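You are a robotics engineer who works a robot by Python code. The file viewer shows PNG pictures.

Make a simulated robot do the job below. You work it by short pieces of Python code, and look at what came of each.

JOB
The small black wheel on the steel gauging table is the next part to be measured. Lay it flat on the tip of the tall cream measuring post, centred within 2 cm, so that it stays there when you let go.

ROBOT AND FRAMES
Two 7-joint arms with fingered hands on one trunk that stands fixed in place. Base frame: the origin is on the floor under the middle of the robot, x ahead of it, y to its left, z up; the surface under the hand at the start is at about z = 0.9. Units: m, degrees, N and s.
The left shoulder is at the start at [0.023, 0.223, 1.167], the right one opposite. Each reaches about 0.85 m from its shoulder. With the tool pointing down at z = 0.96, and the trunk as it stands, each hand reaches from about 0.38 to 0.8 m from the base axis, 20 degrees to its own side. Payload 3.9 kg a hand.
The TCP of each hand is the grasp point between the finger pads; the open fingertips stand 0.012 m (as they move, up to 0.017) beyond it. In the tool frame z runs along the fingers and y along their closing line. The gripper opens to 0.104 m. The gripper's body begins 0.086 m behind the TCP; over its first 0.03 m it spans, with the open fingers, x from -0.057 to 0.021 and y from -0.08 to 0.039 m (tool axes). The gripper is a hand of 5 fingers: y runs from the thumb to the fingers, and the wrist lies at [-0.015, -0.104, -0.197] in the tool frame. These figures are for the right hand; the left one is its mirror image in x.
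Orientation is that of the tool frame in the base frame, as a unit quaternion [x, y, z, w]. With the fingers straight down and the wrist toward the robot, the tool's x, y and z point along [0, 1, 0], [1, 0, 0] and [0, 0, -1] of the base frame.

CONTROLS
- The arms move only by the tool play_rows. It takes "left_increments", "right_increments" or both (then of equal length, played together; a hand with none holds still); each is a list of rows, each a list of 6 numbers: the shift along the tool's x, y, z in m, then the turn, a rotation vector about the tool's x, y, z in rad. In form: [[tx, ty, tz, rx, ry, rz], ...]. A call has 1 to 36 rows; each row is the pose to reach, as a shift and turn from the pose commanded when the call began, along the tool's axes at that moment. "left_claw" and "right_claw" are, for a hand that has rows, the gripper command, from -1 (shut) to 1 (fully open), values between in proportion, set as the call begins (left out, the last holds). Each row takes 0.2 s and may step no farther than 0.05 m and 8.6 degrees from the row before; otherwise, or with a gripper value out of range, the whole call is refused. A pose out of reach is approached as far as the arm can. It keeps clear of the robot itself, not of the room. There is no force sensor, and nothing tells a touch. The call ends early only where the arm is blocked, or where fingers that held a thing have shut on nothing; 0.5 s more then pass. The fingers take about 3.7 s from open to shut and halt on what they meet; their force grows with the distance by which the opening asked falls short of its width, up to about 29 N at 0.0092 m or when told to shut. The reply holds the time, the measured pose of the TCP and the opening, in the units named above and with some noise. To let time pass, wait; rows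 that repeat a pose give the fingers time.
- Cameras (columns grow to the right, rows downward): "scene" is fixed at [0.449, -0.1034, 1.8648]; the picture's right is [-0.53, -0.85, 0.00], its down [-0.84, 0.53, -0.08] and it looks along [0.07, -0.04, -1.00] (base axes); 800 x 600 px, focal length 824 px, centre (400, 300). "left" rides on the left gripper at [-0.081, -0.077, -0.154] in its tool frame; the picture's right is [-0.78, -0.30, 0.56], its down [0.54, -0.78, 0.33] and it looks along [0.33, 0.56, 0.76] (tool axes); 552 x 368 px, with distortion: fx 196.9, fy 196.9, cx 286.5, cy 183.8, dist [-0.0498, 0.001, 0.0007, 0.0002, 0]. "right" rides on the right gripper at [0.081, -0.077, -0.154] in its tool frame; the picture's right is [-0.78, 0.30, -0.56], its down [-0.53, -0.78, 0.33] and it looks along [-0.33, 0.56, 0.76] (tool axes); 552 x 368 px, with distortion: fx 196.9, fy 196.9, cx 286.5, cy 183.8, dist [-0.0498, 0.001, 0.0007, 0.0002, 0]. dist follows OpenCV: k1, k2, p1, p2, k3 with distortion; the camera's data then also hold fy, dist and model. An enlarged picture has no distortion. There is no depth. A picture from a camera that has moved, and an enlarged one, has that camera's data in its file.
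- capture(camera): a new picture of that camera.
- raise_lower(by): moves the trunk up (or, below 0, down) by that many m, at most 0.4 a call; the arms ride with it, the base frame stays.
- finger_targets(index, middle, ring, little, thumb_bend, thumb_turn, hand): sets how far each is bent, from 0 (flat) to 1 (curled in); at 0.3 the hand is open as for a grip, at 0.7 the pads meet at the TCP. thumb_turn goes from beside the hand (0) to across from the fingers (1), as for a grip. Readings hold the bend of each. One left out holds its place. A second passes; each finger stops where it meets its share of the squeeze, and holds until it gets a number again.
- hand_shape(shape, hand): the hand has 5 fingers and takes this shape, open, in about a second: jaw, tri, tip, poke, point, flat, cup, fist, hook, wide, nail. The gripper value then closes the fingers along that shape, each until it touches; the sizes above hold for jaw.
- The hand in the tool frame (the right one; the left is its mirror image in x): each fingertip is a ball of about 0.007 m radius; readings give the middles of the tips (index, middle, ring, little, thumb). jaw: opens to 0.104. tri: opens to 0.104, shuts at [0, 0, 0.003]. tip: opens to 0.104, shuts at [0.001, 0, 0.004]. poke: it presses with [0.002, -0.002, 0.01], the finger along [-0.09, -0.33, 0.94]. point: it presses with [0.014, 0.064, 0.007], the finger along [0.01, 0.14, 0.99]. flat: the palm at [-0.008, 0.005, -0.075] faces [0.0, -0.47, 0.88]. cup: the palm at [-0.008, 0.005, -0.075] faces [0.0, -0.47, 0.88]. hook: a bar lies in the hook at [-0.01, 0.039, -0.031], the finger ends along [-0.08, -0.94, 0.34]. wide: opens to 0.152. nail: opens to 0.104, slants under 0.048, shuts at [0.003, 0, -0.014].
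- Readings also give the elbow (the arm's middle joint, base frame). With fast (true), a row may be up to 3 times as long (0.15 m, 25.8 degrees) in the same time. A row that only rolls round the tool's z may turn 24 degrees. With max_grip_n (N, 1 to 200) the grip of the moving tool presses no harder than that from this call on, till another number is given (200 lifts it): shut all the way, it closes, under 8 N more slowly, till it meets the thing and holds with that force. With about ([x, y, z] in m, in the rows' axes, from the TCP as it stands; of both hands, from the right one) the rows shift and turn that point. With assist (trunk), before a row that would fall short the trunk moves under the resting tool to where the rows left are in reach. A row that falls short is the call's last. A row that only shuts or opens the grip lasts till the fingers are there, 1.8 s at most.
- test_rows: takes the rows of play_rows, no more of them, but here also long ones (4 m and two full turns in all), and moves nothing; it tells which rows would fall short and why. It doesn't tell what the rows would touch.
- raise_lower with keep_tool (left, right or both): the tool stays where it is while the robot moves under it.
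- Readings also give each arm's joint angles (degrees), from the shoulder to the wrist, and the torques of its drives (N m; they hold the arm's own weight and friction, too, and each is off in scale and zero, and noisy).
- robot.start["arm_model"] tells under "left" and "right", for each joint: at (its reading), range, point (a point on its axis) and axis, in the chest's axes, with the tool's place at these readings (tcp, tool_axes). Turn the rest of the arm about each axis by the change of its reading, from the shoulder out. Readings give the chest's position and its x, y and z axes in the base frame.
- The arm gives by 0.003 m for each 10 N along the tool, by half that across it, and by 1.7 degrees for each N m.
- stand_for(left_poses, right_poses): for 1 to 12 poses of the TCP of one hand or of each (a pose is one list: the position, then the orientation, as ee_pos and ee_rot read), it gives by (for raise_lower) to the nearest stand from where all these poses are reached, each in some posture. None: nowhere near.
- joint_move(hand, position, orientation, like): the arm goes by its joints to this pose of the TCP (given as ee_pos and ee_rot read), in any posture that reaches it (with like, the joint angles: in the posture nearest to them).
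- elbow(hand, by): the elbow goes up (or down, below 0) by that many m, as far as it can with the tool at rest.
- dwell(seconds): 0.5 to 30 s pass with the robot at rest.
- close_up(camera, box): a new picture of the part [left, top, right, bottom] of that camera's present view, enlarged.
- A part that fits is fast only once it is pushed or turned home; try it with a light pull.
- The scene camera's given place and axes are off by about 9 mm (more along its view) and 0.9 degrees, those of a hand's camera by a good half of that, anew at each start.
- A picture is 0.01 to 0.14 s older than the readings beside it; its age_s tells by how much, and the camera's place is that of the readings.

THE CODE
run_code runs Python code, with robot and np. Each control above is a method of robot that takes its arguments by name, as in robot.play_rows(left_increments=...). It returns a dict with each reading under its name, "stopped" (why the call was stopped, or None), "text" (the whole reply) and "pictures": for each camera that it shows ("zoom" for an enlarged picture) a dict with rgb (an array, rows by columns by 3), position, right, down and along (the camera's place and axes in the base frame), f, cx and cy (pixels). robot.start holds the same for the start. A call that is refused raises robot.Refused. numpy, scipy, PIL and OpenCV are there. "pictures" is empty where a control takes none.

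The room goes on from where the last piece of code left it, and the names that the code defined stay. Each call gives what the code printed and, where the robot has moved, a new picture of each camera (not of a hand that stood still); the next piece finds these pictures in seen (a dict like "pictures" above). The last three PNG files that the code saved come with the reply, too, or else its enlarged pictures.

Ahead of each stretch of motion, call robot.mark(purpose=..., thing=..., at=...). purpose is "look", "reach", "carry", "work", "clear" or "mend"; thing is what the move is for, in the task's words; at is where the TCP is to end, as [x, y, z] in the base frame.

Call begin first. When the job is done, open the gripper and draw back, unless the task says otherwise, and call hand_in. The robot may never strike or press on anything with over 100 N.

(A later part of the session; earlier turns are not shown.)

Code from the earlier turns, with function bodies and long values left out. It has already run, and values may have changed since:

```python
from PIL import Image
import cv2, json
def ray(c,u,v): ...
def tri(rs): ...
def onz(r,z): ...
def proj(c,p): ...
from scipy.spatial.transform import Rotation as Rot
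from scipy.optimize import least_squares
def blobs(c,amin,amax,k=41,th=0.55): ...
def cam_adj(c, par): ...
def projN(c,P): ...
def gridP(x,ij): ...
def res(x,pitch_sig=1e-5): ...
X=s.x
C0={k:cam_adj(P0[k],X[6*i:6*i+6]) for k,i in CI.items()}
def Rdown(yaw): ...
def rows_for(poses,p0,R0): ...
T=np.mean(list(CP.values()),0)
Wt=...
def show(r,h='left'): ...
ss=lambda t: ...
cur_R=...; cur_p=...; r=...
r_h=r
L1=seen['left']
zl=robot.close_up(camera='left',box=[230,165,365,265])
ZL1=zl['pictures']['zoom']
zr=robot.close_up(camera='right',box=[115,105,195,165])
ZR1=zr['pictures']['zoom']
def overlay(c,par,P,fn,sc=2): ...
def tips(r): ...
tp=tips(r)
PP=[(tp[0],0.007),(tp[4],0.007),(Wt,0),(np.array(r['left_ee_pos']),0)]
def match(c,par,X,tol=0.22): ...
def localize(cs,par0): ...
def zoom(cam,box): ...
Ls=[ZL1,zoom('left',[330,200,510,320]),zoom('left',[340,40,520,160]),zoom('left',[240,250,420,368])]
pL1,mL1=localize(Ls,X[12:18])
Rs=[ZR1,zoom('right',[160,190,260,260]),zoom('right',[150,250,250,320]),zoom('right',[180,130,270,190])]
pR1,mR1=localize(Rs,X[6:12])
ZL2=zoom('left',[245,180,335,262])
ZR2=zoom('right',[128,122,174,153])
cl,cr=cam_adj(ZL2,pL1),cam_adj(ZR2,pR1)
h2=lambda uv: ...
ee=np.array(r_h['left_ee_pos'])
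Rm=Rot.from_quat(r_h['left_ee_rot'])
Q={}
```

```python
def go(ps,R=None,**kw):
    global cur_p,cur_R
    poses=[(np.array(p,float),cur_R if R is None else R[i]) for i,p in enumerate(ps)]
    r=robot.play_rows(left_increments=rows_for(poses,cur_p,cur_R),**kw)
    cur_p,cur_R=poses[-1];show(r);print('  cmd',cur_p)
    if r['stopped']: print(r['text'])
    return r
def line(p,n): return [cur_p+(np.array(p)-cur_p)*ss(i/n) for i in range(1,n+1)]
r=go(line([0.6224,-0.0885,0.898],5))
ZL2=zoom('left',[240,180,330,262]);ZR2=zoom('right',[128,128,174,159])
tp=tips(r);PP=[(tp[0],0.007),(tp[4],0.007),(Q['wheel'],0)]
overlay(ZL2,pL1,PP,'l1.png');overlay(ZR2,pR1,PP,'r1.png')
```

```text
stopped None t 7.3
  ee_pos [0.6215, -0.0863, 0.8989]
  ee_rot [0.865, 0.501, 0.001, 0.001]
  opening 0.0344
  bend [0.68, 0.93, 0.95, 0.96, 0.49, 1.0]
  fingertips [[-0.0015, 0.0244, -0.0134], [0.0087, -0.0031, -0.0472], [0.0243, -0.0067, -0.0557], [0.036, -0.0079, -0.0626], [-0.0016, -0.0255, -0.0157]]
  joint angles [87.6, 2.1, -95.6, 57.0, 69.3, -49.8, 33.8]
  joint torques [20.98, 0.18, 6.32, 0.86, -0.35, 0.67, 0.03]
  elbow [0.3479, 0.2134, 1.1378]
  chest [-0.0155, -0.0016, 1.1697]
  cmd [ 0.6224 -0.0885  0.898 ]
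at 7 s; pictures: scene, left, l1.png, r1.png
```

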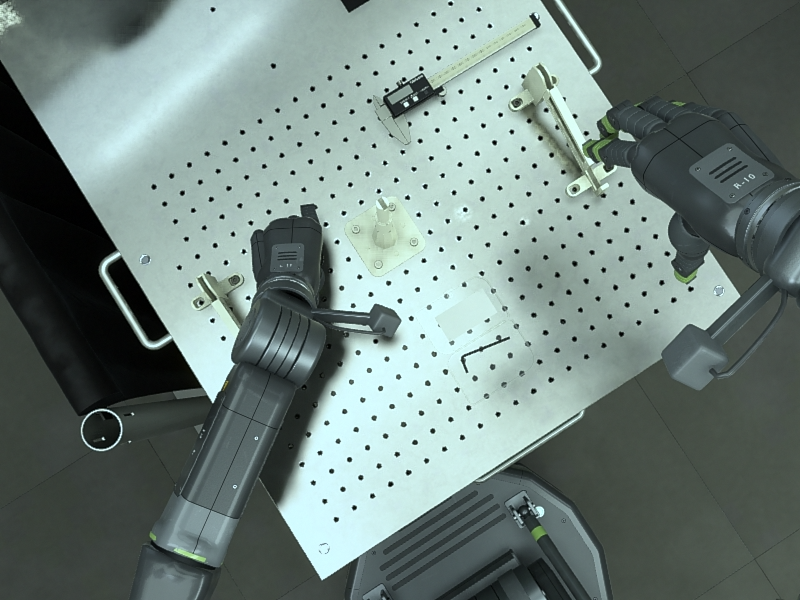

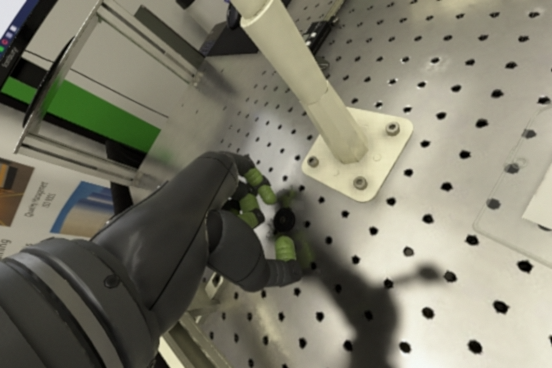

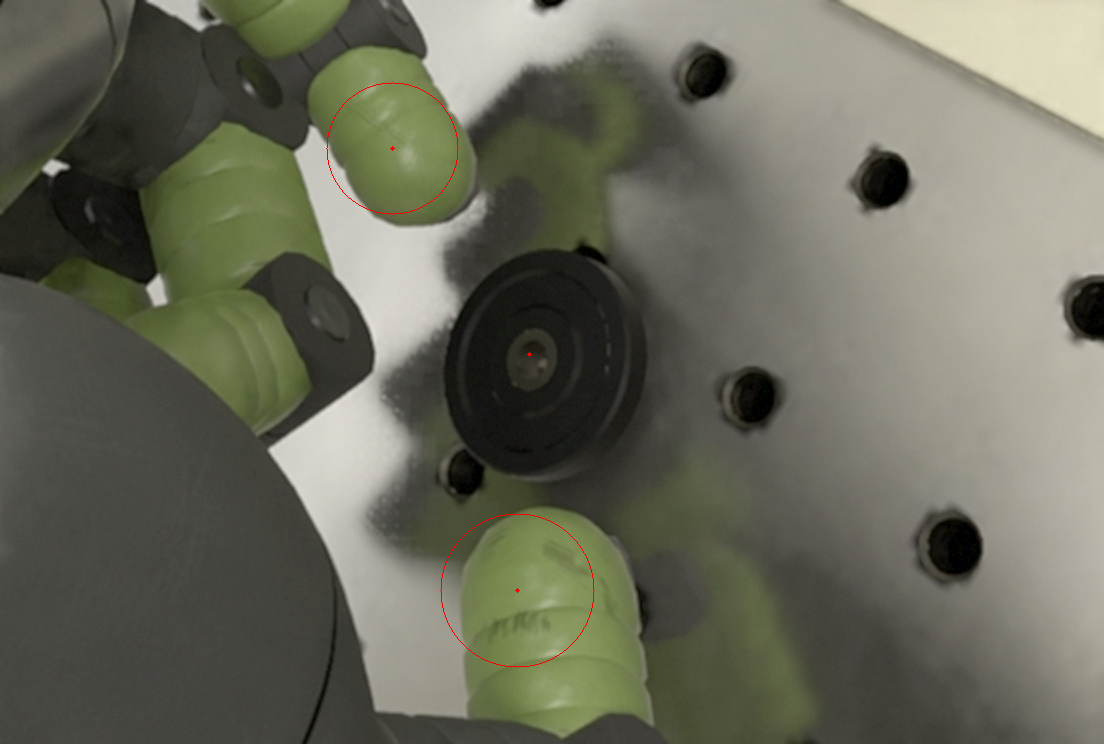

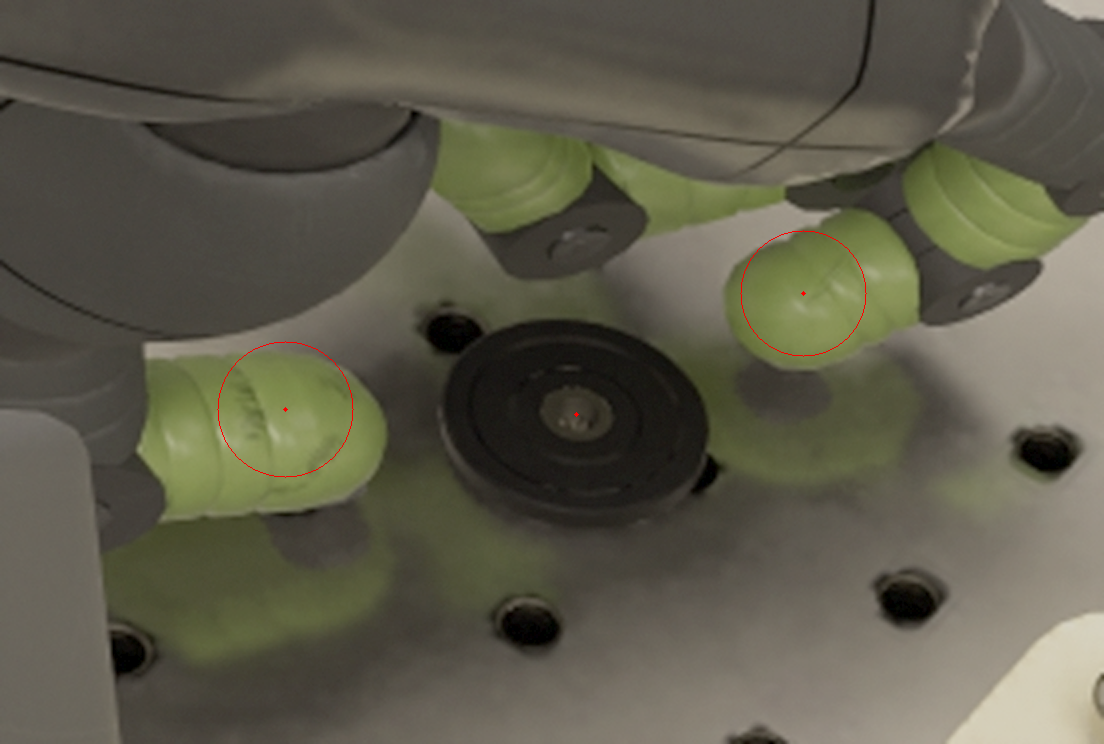

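```python
Ls=[ZL2,zoom('left',[330,200,510,320]),zoom('left',[380,20,550,140]),zoom('left',[240,250,420,368])]
pL2,_=localize(Ls,pL1)
Rs=[zoom('right',[115,105,195,165]),zoom('right',[160,190,260,260]),zoom('right',[150,250,250,320]),zoom('right',[180,130,270,190])]
pR2,_=localize(Rs,pR1)
cl,cr=cam_adj(ZL2,pL2),cam_adj(ZR2,pR2)
ee=np.array(r['left_ee_pos']);Rm=Rot.from_quat(r['left_ee_rot'])
def mir(rr):
    o,d=rr;return np.array([o[0],o[1],2*X[20]-o[2]]),d*[1,1,-1]
for k,c_,u1,u2 in (('thumbnail R',cr,(364,487),(368,545)),('thumb side R',cr,(230,517),(250,652)),('idxnail R',cr,(800,370),(792,420)),('thumbnail L',cl,(612,536),(682,553)),('thumbnail2 L',cl,(634,582),(706,592)),('idxnail L',cl,(478,180),(541,200))):
    p,e=tri([ray(c_,*h2(u1)),mir(ray(c_,*h2(u2)))]);print(k,'h',p[2]-X[20],np.array(e),'tool',Rm.inv().apply(p-ee))
print('wheel tool',Rm.inv().apply(Q['wheel']-ee))
for k,(ul,ur) in {'index':((411,163),(797,300)),'thumb':((546,590),(306,432)),'thumbnail':((612,536),(364,487))}.items():
    p,e=tri([ray(cl,*h2(ul)),ray(cr,*h2(ur))]);print(k,p,np.array(e),'tool',Rm.inv().apply(p-ee))
```

```text
n [4, 10, 18, 10] med px 0.2496145304789792 par [ 0.003  -0.0026 -0.0003 -0.0049  0.009   0.0057] d [-0.     -0.0003 -0.0009  0.0027 -0.002   0.0008]
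n [20, 58, 40, 56] med px 0.1408580151065877 par [-0.0027 -0.0008 -0.0014  0.0047 -0.0026  0.0005] d [-0.0002 -0.     -0.0001  0.0001  0.0004 -0.0001]
thumbnail R h 0.006557604013220475 [0.0001 0.0001] tool [-0.0064 -0.0208 -0.0045]
thumb side R h 0.01537724753631875 [0.0003 0.0003] tool [-0.0104 -0.0342 -0.0133]
idxnail R h 0.005792558992418484 [0.0001 0.0001] tool [-0.0052  0.0227 -0.0036]
thumbnail L h 0.00676549358844758 [0.0001 0.0001] tool [-0.0065 -0.0209 -0.0047]
thumbnail2 L h 0.00690053130294932 [0.0001 0.0001] tool [-0.0073 -0.0258 -0.0048]
idxnail L h 0.005870950316169687 [0.0004 0.0004] tool [-0.005   0.0225 -0.0037]
wheel tool [-0.0029  0.0011 -0.0016]
index [ 0.6421 -0.0993  0.9097] [0.0003 0.0003] tool [-0.001   0.0243 -0.0108]
thumb [ 0.6    -0.0754  0.9087] [0.0004 0.0004] tool [-0.0012 -0.024  -0.0099]
thumbnail [ 0.6001 -0.0816  0.9037] [0.0001 0.0001] tool [-0.0066 -0.0209 -0.0049]
at 7 s; pictures: 039_zoom.png, 040_zoom.png, 041_zoom.png
```

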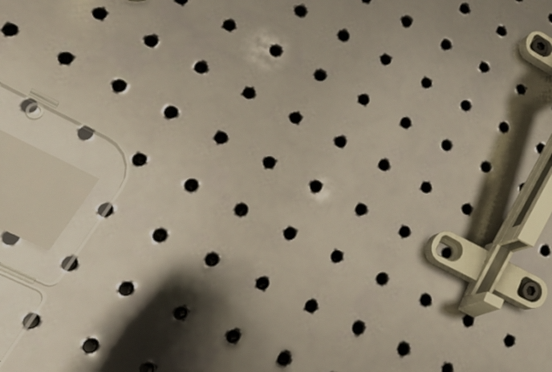

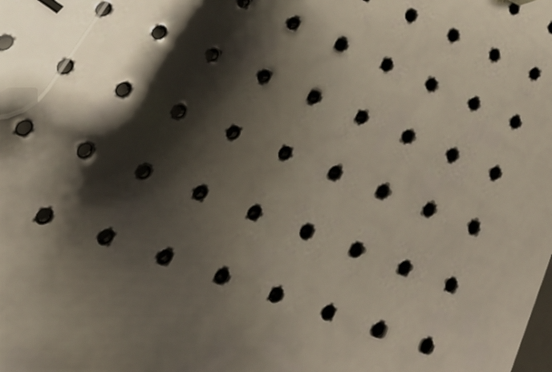

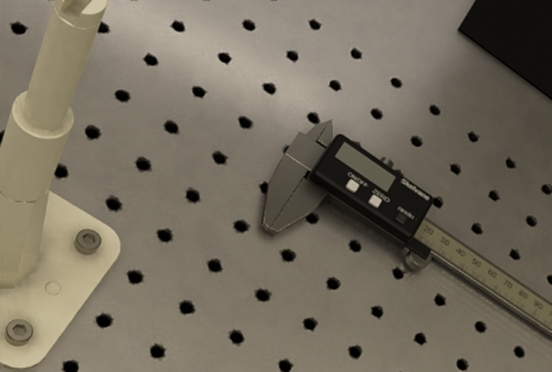

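```python
tgt=cur_p+cur_R.apply([-0.0013,0.0005,0.008])
r=go(line(tgt,3))
ZL2=zoom('left',[240,180,330,262]);ZR2=zoom('right',[128,128,174,159])
tp=tips(r);PP=[(tp[0],0.007),(tp[4],0.007),(Q['wheel'],0)]
overlay(ZL2,pL2,PP,'l1.png');overlay(ZR2,pR2,PP,'r1.png')
```

```text
stopped None t 8.3
  ee_pos [0.6223, -0.0887, 0.8921]
  ee_rot [0.865, 0.502, 0.001, 0.002]
  opening 0.0348
  bend [0.69, 0.93, 0.95, 0.96, 0.49, 1.0]
  fingertips [[-0.0015, 0.0244, -0.0134], [0.0087, -0.0031, -0.0472], [0.0243, -0.0067, -0.0557], [0.036, -0.0079, -0.0626], [-0.0016, -0.0255, -0.0157]]
  joint angles [86.9, 1.7, -95.7, 56.4, 68.6, -49.2, 33.9]
  joint torques [18.27, -0.4, 5.11, 0.53, -0.1, 0.28, -0.08]
  elbow [0.3492, 0.2144, 1.1344]
  chest [-0.0161, -0.0016, 1.1698]
  cmd [ 0.6222 -0.0899  0.89  ]
at 8 s; pictures: scene, left, l1.png, r1.png
```

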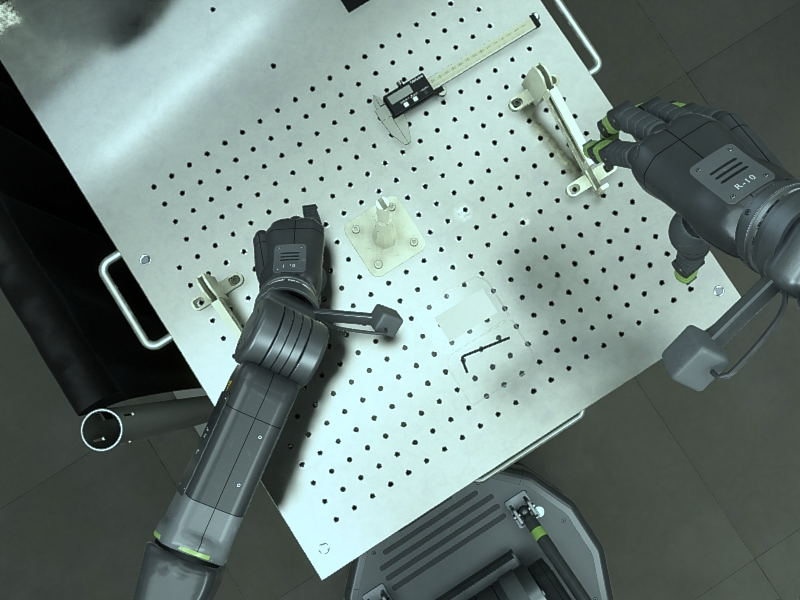

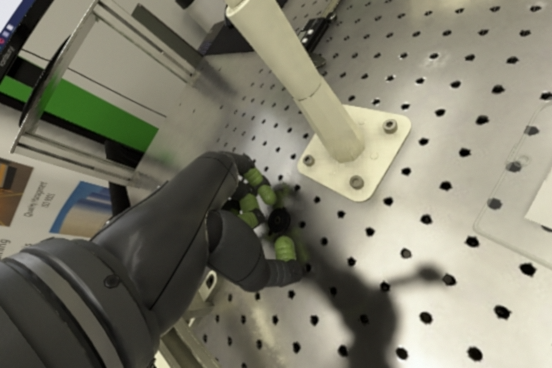

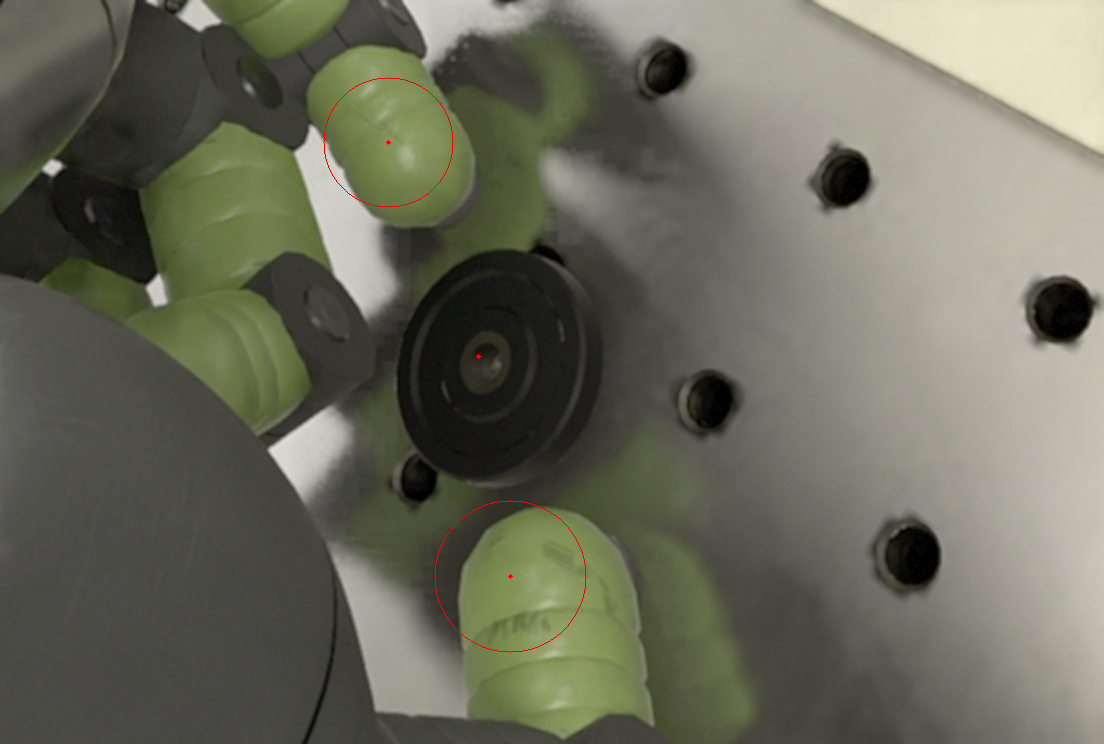

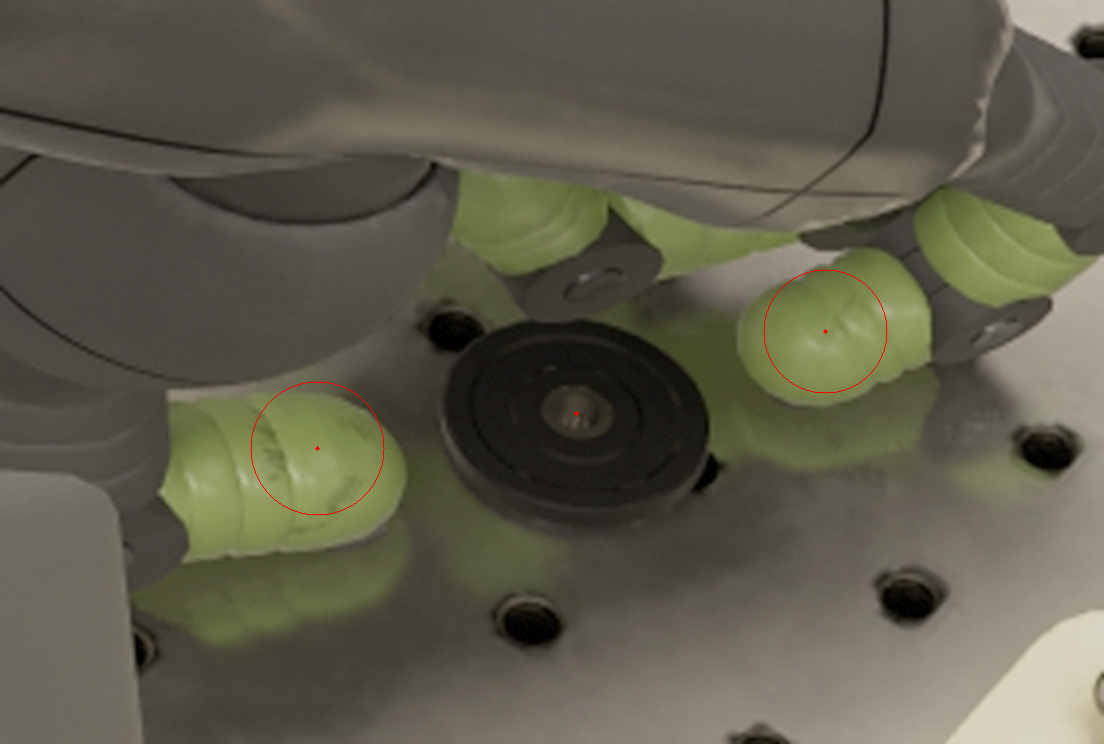

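```python
r=go([cur_p],left_claw=-1,max_grip_n=5)
ZL2=zoom('left',[240,180,330,262]);ZR2=zoom('right',[128,128,174,159])
overlay(ZL2,pL2,[],'l1.png');overlay(ZR2,pR2,[],'r1.png')
```

```text
stopped None t 9.9
  ee_pos [0.6222, -0.0883, 0.8921]
  ee_rot [0.865, 0.502, 0.001, 0.002]
  opening 0.0199
  bend [0.72, 0.96, 0.98, 0.99, 0.5, 1.0]
  fingertips [[-0.0022, 0.0166, -0.0139], [0.0093, -0.0025, -0.0528], [0.0251, -0.0073, -0.0607], [0.0358, -0.0083, -0.0645], [-0.0016, -0.0185, -0.0142]]
  joint angles [86.9, 1.7, -95.7, 56.4, 68.7, -49.2, 33.9]
  joint torques [19.03, -0.65, 5.05, 0.49, -0.1, 0.36, -0.01]
  elbow [0.3492, 0.2144, 1.1344]
  chest [-0.0159, -0.0023, 1.1694]
  cmd [ 0.6222 -0.0899  0.89  ]
at 10 s; pictures: scene, left, l1.png, r1.png
```

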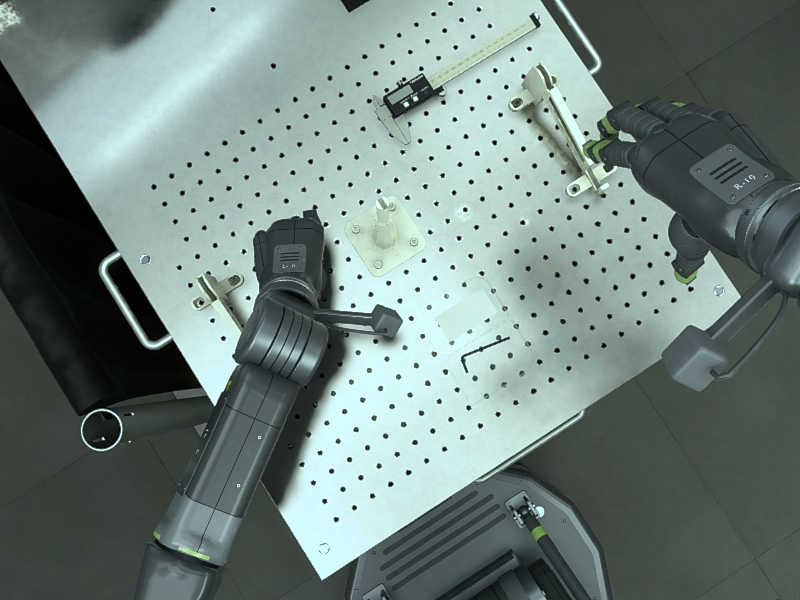

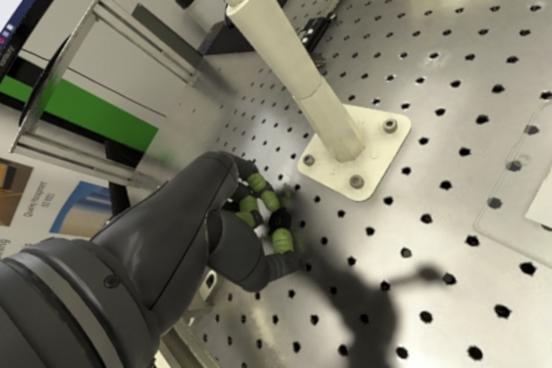

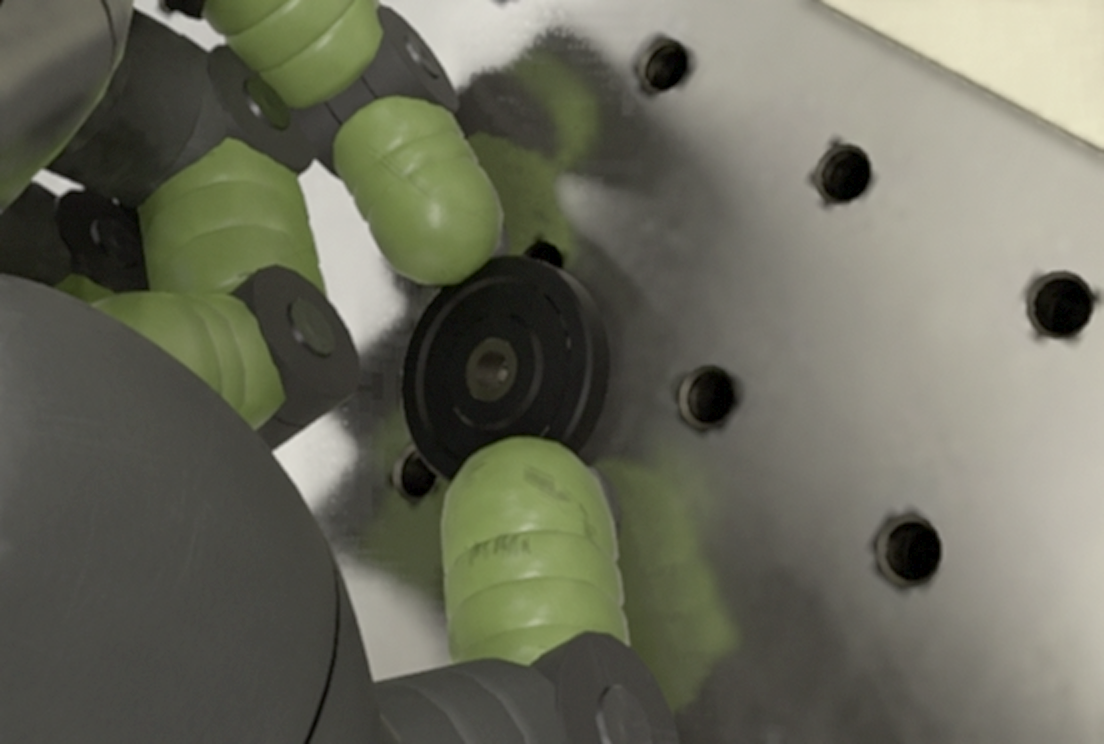

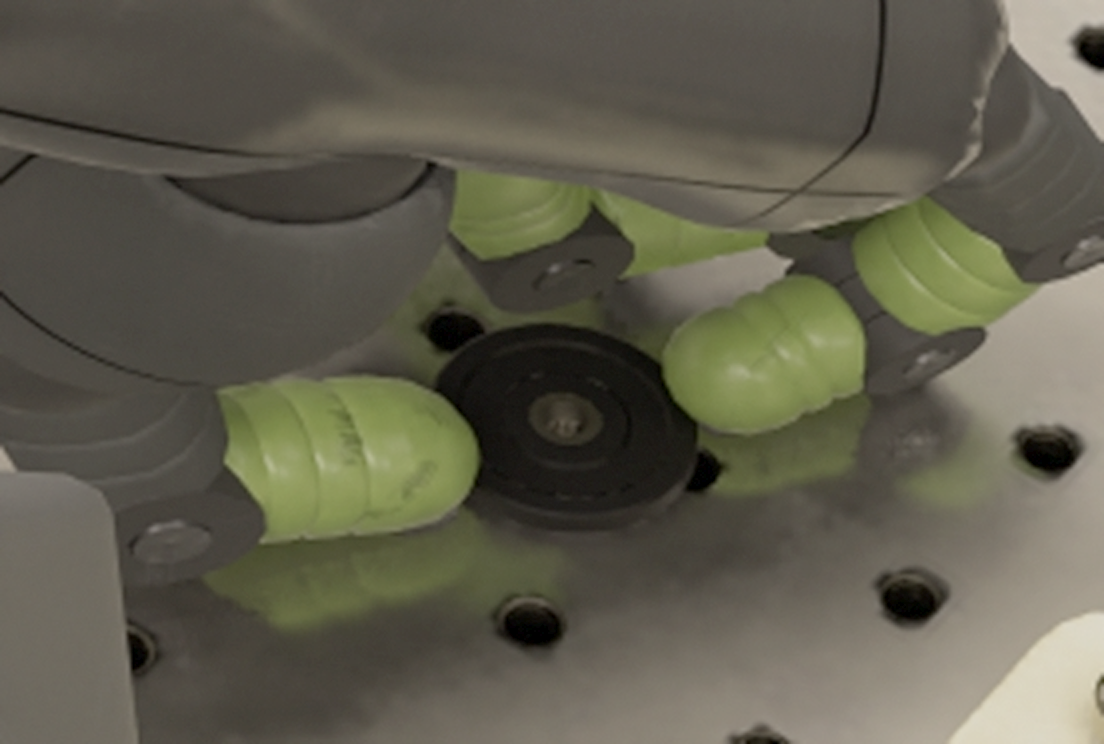

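```python
r_g=r;ZLg=ZL2
robot.mark(purpose='carry',thing='small black wheel',at=[0.600,-0.175,1.091])
p0=cur_p.copy()
r=go([p0+[0,0,dz] for dz in (0.003,0.008,0.015,0.023)])
ZL2=zoom('left',[240,180,330,262]);ZR2=zoom('right',[128,124,174,155])
overlay(ZL2,pL2,[],'l1.png');overlay(ZR2,pR2,[],'r1.png')
```

```text
stopped None t 11.1
  ee_pos [0.6243, -0.0885, 0.9156]
  ee_rot [0.865, 0.502, 0.001, 0.001]
  opening 0.0192
  bend [0.72, 0.99, 1.0, 1.0, 0.5, 1.0]
  fingertips [[-0.0032, 0.0157, -0.0142], [0.0088, -0.0011, -0.0571], [0.0252, -0.0063, -0.0631], [0.0371, -0.006, -0.0693], [-0.0016, -0.0185, -0.0142]]
  joint angles [88.7, 2.2, -94.3, 57.5, 69.7, -51.5, 33.4]
  joint torques [21.14, 0.1, 6.46, 0.35, -0.17, 0.54, -0.02]
  elbow [0.3483, 0.216, 1.1426]
  chest [-0.0146, -0.0015, 1.1675]
  cmd [ 0.6222 -0.0899  0.913 ]
at 11 s; pictures: scene, left, l1.png, r1.png
```

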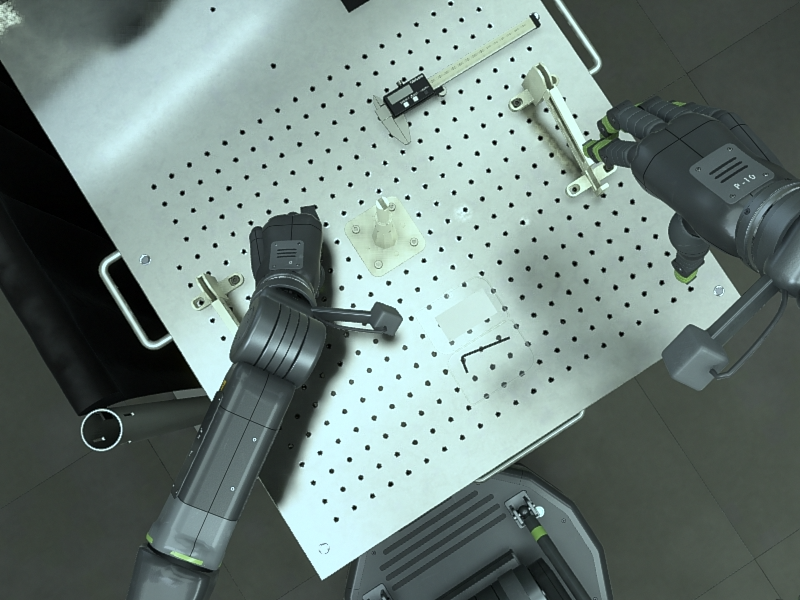

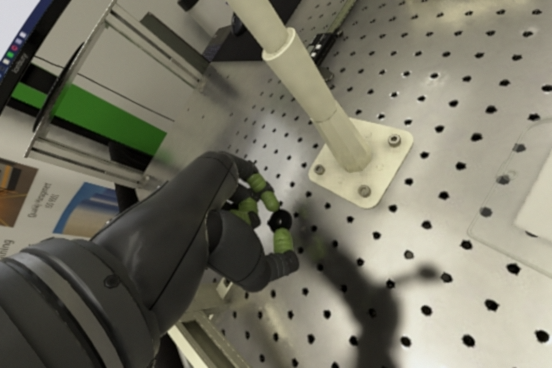

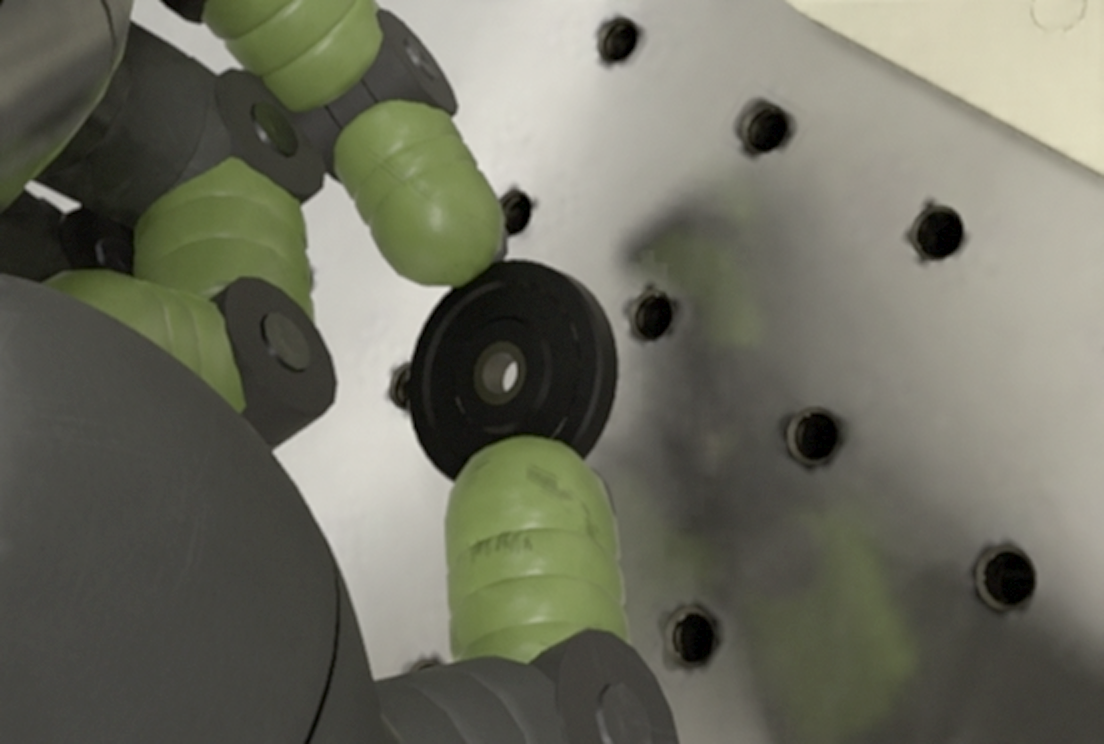

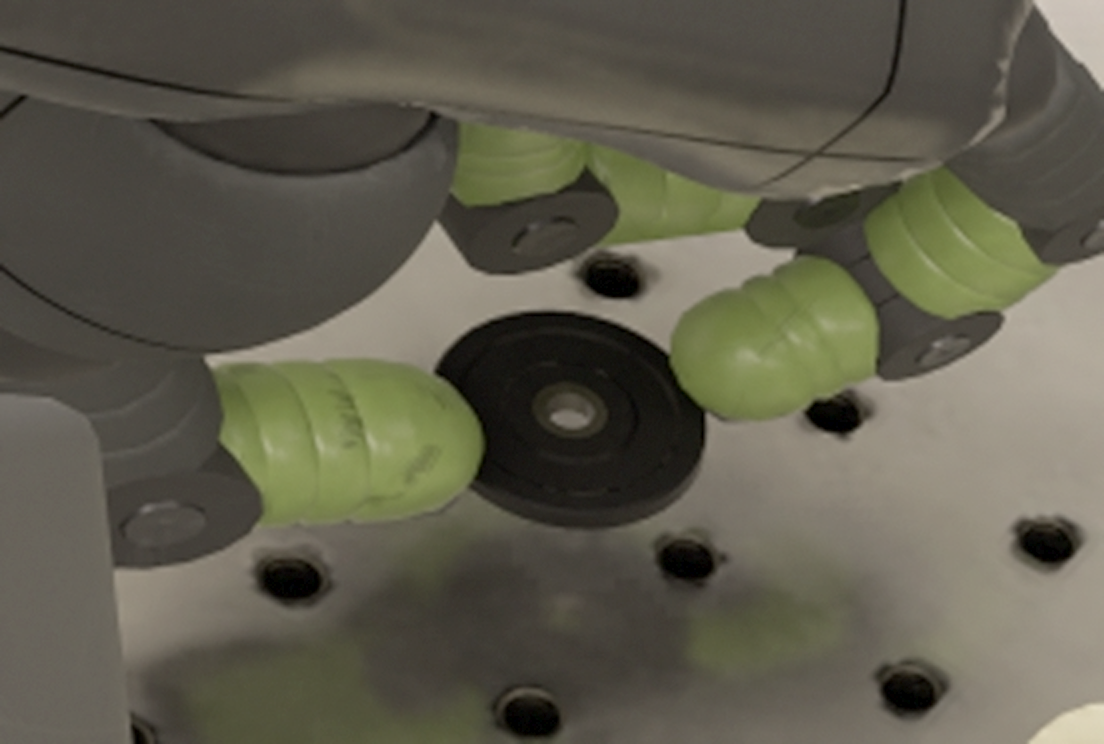

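```python
ZLl=ZL2;r_l=r
p0=cur_p.copy();goal=np.array([0.6005,-0.1765,1.102])
N=22;ps=[]
for i in range(1,N+1):
    t=i/N
    z=p0[2]+(1.118-p0[2])*ss(t/0.68)+(goal[2]-1.118)*ss((t-0.72)/0.28)
    ps.append(np.r_[p0[:2]+(goal-p0)[:2]*ss((t-0.44)/0.5),z])
t=robot.test_rows(left_increments=rows_for([(p,cur_R) for p in ps],cur_p,cur_R));print(t['text'])
if 'every row is in reach' in t['text']:
    r=go(ps)
    ZL2=zoom('left',[240,180,330,262])
    u,v=proj(C0['right'],T);ZR2=zoom('right',[u-33,v-25,u+33,v+19])
    overlay(ZL2,pL2,[(T,0)],'l1.png');overlay(ZR2,pR2,[(T,0)],'r1.png')
```

```text
every row is in reach
left fingertips at the last pose, as now bent (base frame): [[0.612, -0.186, 1.117], [0.603, -0.166, 1.16], [0.607, -0.15, 1.167], [0.613, -0.14, 1.172], [0.583, -0.168, 1.118]]
stopped stopped in row 11 (left hand): the held thing left the tool; the commanded pose is now the measured one t 13.5
  ee_pos [0.62, -0.0896, 1.0639]
  ee_rot [0.865, 0.502, 0.0, 0.0]
  opening 0.0043
  bend [0.75, 0.93, 0.95, 0.96, 0.5, 1.0]
  fingertips [[-0.0039, 0.0062, -0.0129], [0.0088, -0.0038, -0.0467], [0.0251, -0.007, -0.0553], [0.0371, -0.0087, -0.0611], [-0.0011, -0.0109, -0.0153]]
  joint angles [102.0, 1.6, -87.8, 55.9, 79.9, -63.8, 28.0]
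  joint torques [21.17, 0.54, 6.33, -0.2, -0.23, 0.6, -0.03]
  elbow [0.3457, 0.2139, 1.219]
  chest [-0.0147, -0.0016, 1.167]
  cmd [ 0.6005 -0.1765  1.102 ]
time: 13.5
left_ee_pos: [0.62, -0.0896, 1.0639]
left_ee_rot: [0.865, 0.502, 0.0, 0.0]
left_opening: 0.0043
left_shape: nail
left_bend: [0.75, 0.93, 0.95, 0.96, 0.5, 1.0]
left_fingertips: [[-0.0039, 0.0062, -0.0129], [0.0088, -0.0038, -0.0467], [0.0251, -0.007, -0.0553], [0.0371, -0.0087, -0.0611], [-0.0011, -0.0109, -0.0153]]
left_joint angles: [102.0, 1.6, -87.8, 55.9, 79.9, -63.8, 28.0]
left_joint torques: [21.17, 0.54, 6.33, -0.2, -0.23, 0.6, -0.03]
left_elbow: [0.3457, 0.2139, 1.219]
right_ee_pos: [0.4609, -0.3263, 1.2571]
right_ee_rot: [0.708, 0.707, -0.001, -0.002]
right_opening: 0.1037
right_shape: jaw
right_bend: [0.3, 0.3, 0.3, 0.3, 0.3, 0.97]
right_fingertips: [[0.0062, 0.0575, 0.0025], [-0.0116, 0.0592, 0.0039], [-0.0275, 0.059, 0.0002], [-0.0429, 0.0568, -0.0191], [0.0001, -0.0595, 0.0017]]
right_joint angles: [106.4, 54.8, -51.6, 95.1, -102.0, 109.8, -146.2]
right_joint torques: [13.11, -2.99, 5.71, -2.13, -0.17, -0.52, -0.31]
right_elbow: [0.2157, -0.4827, 1.2291]
left joints allow a turn about the tool's z of: [40.0, -60.0]
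trunk travel left (down, up): [-0.283, 0.108]
chest position: [-0.0147, -0.0016, 1.167]
chest axes: [[0.999, 0.0001, -0.0456], [0.0, 1.0, 0.0019], [0.0456, -0.0019, 0.999]]
stopped in row 11 (left hand): the held thing left the tool; the commanded pose is now the measured one
at 14 s; pictures: scene, left, l1.png, r1.png
```

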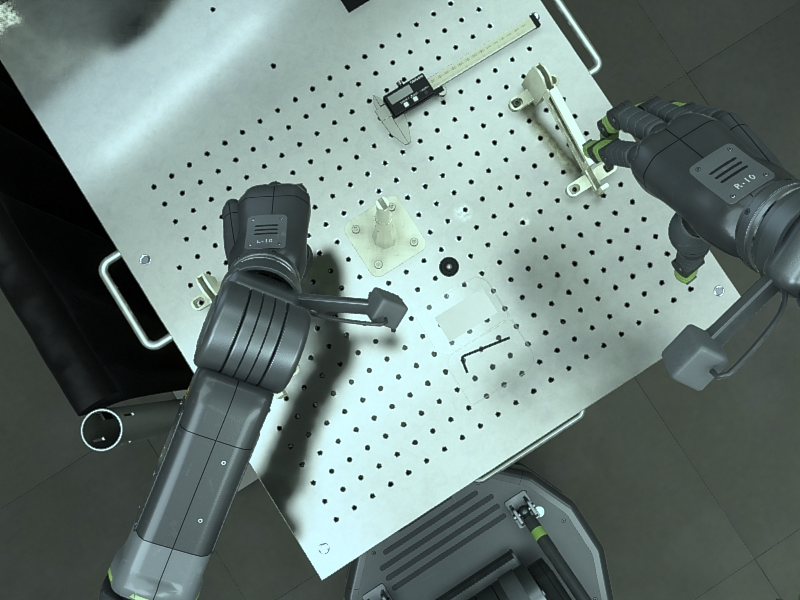

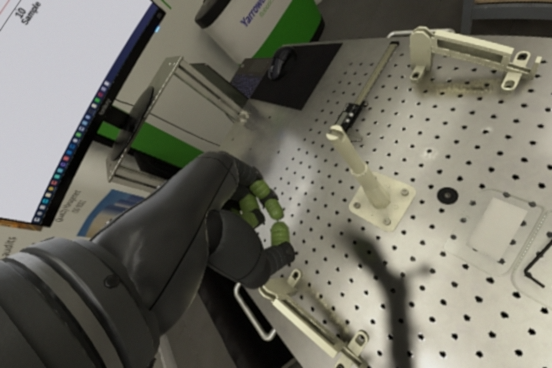

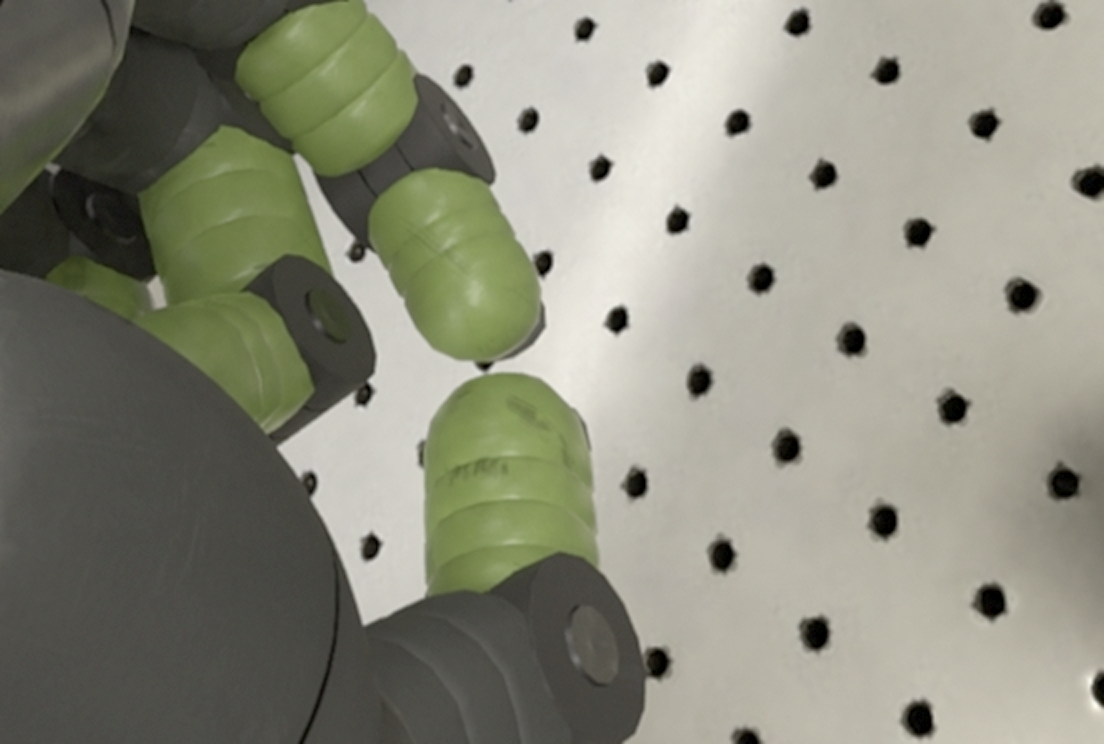

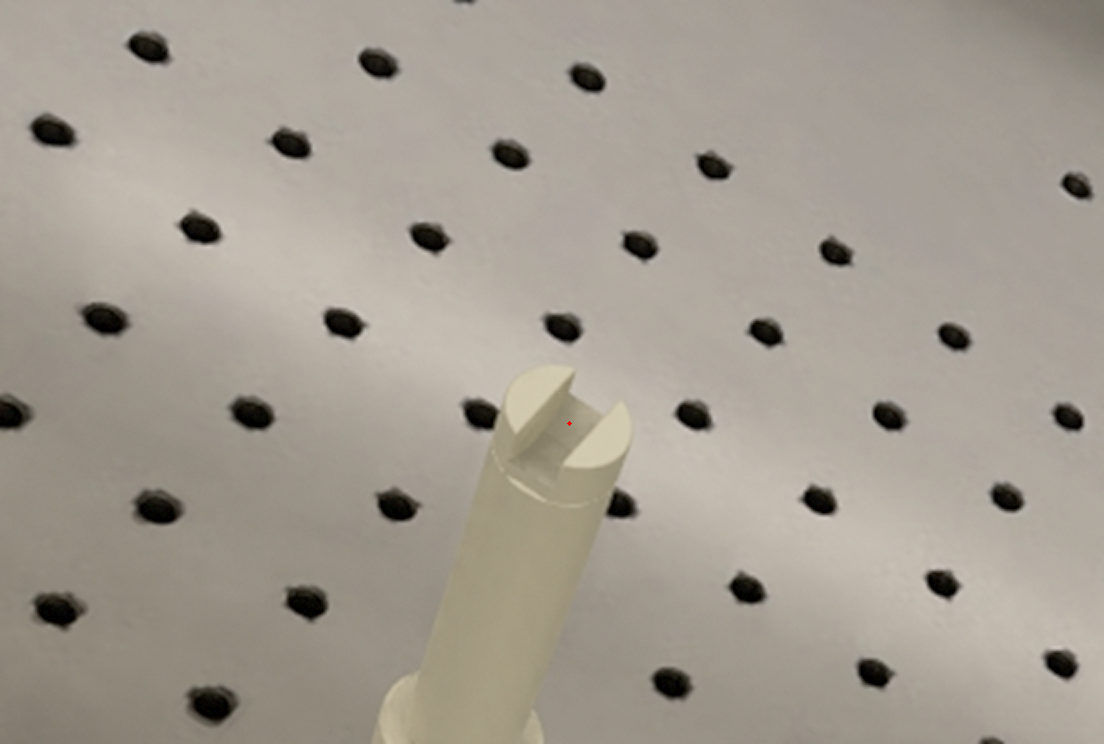

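```python
r_s=r
cur_p=np.array(r['left_ee_pos']);cur_R=Rot.from_quat(r['left_ee_rot'])
import os;print(sorted(os.listdir('.')))
ZS=zoom('scene',[370,215,530,335]);overlay(ZS,X[:6],[],'s1.png',sc=1)
u,v=proj(C0['right'],[0.527,-0.22,0.9]);ZR3=zoom('right',[u-40,v-27,u+40,v+27]);overlay(ZR3,pR2,[],'r1.png')
u,v=proj(C0['right'],cur_p+[0,0,0.012]);ZR4=zoom('right',[u-24,v-16,u+24,v+16]);overlay(ZR4,pR2,[],'r2.png')
# motion of the wheel and tips in the hand camera between grip and first lift
def shift(A,B,u,v,h):
    g=lambda c:cv2.resize(cv2.cvtColor(c['rgb'],cv2.COLOR_RGB2GRAY),None,fx=8,fy=8,interpolation=cv2.INTER_CUBIC)
    a,b=g(A),g(B);u,v,h=u*4,v*4,h*4;m=60
    R_=cv2.matchTemplate(b[v-h-m:v+h+m,u-h-m:u+h+m],a[v-h:v+h,u-h:u+h],cv2.TM_CCOEFF_NORMED)
    _,mx,_,loc=cv2.minMaxLoc(R_);return (np.array(loc)-m)/4,mx
print('idx',shift(ZLg,ZLl,420,200,45),'thumb',shift(ZLg,ZLl,525,530,55))
ca=cam_adj(ZLg,pL2);Rm=Rot.from_quat(r_g['left_ee_rot'])
for ax in np.eye(3): print(ax,2*(projN(ca,Q['wheel']+Rm.apply(ax*0.001))-projN(ca,Q['wheel'])),2*(projN(cr,Q['wheel']+Rm.apply(ax*0.001))-projN(cr,Q['wheel'])))
```

```text
['.link', '.mark', '.new', '.shown', 'l1.png', 'now.json', 'pics', 'printed.txt', 'r1.png']
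idx (array([1.5, 3.5]), 0.9794962406158447) thumb (array([ 2.5 , -2.25]), 0.9607768058776855)
[1. 0. 0.] [[-7.3975  4.6694]] [[-4.904  -7.8106]]
[0. 1. 0.] [[-2.7187 -8.5125]] [[10.0721 -2.556 ]]
[0. 0. 1.] [[5.7189 1.8299]] [[-0.1119  4.4579]]
at 14 s; pictures: s1.png, r1.png, r2.png
```

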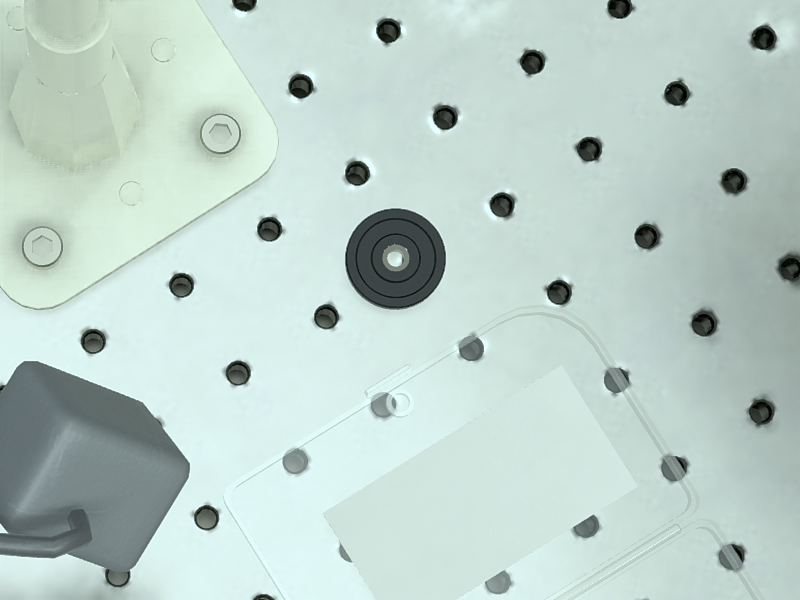

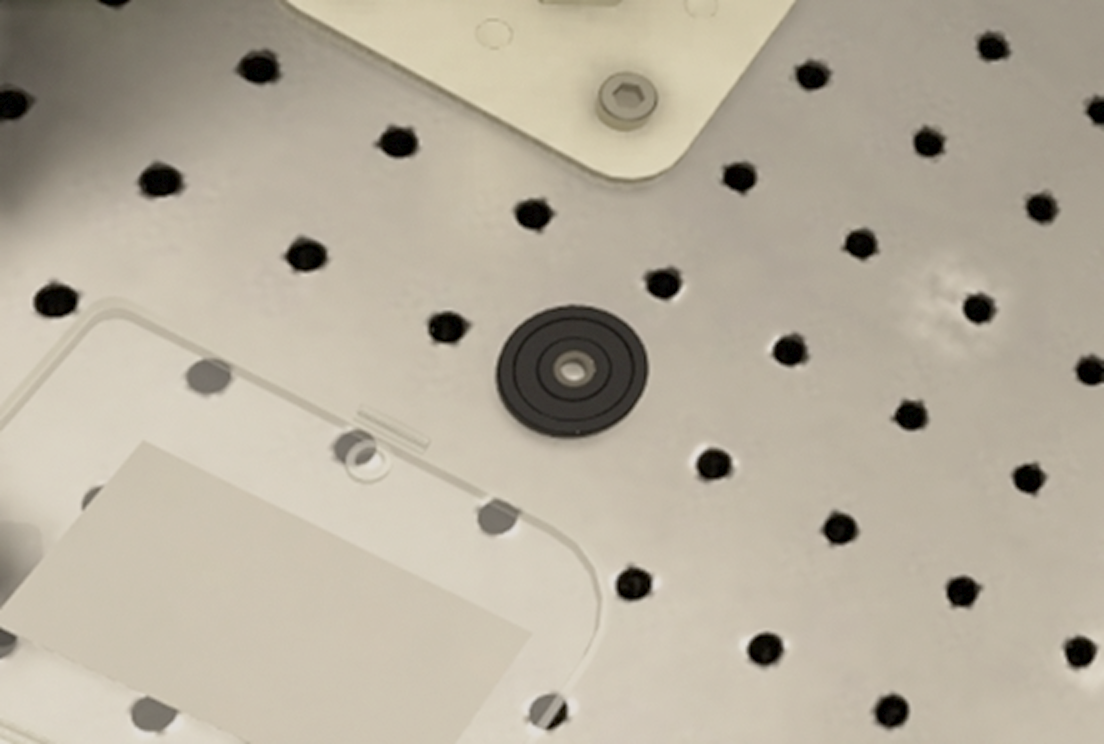

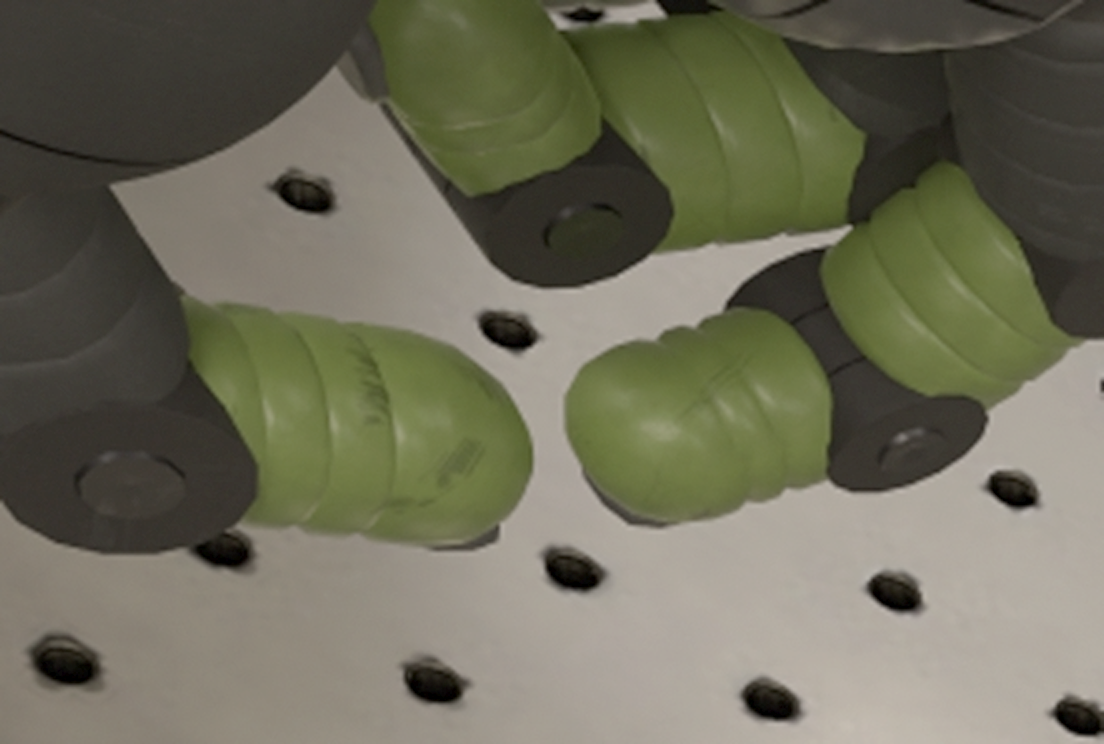

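```python
print(sorted(os.listdir('pics')))
def crop(c,u,v,h=80,sc=5,g=0.45):
    im=c['rgb'][v-h:v+h,u-h:u+h];im=cv2.resize(im,None,fx=sc,fy=sc,interpolation=cv2.INTER_CUBIC)
    return (255*np.clip(im/200.,0,1)**g).astype(np.uint8)
Image.fromarray(np.hstack([crop(ZLg,250,185),crop(ZLl,250,185)])).save('cmp.png')
L3=robot.capture(camera='left')['pictures']['left']
ZL3=zoom('left',[425,170,535,250]);overlay(ZL3,pL2,[],'l1.png')
pL3,_=localize([ZL3,zoom('left',[290,120,430,215]),zoom('left',[400,80,540,175]),zoom('left',[400,270,540,365])],pL2)
ZL3=zoom('left',[425,170,535,250]);overlay(ZL3,pL2,[],'l1.png')
```

```text
['000_left.json', '000_left.png', '000_right.json', '000_right.png', '000_scene.json', '000_scene.png', '001_left.json', '001_left.png', '001_right.json', '001_right.png', '001_scene.json', '001_scene.png', '002_zoom.json', '002_zoom.png', '003_zoom.json', '003_zoom.png', '004_zoom.json', '004_zoom.png', '005_zoom.json', '005_zoom.png', '006_zoom.json', '006_zoom.png', '007_zoom.json', '007_zoom.png', '013_zoom.json', '013_zoom.png', '014_zoom.json', '014_zoom.png', '015_zoom.json', '015_zoom.png', '016_left.json', '016_left.png', '016_right.json', '016_right.png', '016_scene.json', '016_scene.png', '020_left.json', '020_left.png', '020_right.json', '020_right.png', '020_scene.json', '020_scene.png', '021_zoom.json', '021_zoom.png', '022_zoom.json', '022_zoom.png', '023_zoom.json', '023_zoom.png', '024_zoom.json', '024_zoom.png', '025_zoom.json', '025_zoom.png', '026_zoom.json', '026_zoom.png', '027_zoom.json', '027_zoom.png', '028_zoom.json', '028_zoom.png', '029_zoom.json', '029_zoom.png', '030_zoom.json', '030_zoom.png', '032_zoom.json', '032_zoom.png', '033_zoom.json', '033_zoom.png', '034_left.json', '034_left.png', '034_right.json', '034_right.png',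 '034_scene.json', '034_scene.png', '035_zoom.json', '035_zoom.png', '036_zoom.json', '036_zoom.png', '037_zoom.json', '037_zoom.png', '038_zoom.json', '038_zoom.png', '039_zoom.json', '039_zoom.png', '040_zoom.json', '040_zoom.png', '041_zoom.json', '041_zoom.png', '043_zoom.json', '043_zoom.png', '044_zoom.json', '044_zoom.png', '045_left.json', '045_left.png', '045_right.json', '045_right.png', '045_scene.json', '045_scene.png', '047_zoom.json', '047_zoom.png', '048_zoom.json', '048_zoom.png', '049_left.json', '049_left.png', '049_right.json', '049_right.png', '049_scene.json', '049_scene.png', '051_zoom.json', '051_zoom.png', '052_zoom.json', '052_zoom.png', '053_left.json', '053_left.png', '053_right.json', '053_right.png', '053_scene.json', '053_scene.png', '056_zoom.json', '056_zoom.png', '057_zoom.json', '057_zoom.png', '058_left.json', '058_left.png', '058_right.json', '058_right.png', '058_scene.json', '058_scene.png', '059_zoom.json', '059_zoom.png', '060_zoom.json', '060_zoom.png', '061_zoom.json', '061_zoom.png']
n [12, 52, 42, 21] med px 0.15883047420498286 par [ 0.004  -0.003   0.0003 -0.0044  0.0092  0.0041] d [ 0.001  -0.0004  0.0006  0.0005  0.0002 -0.0016]
at 14 s; pictures: cmp.png, l1.png
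```

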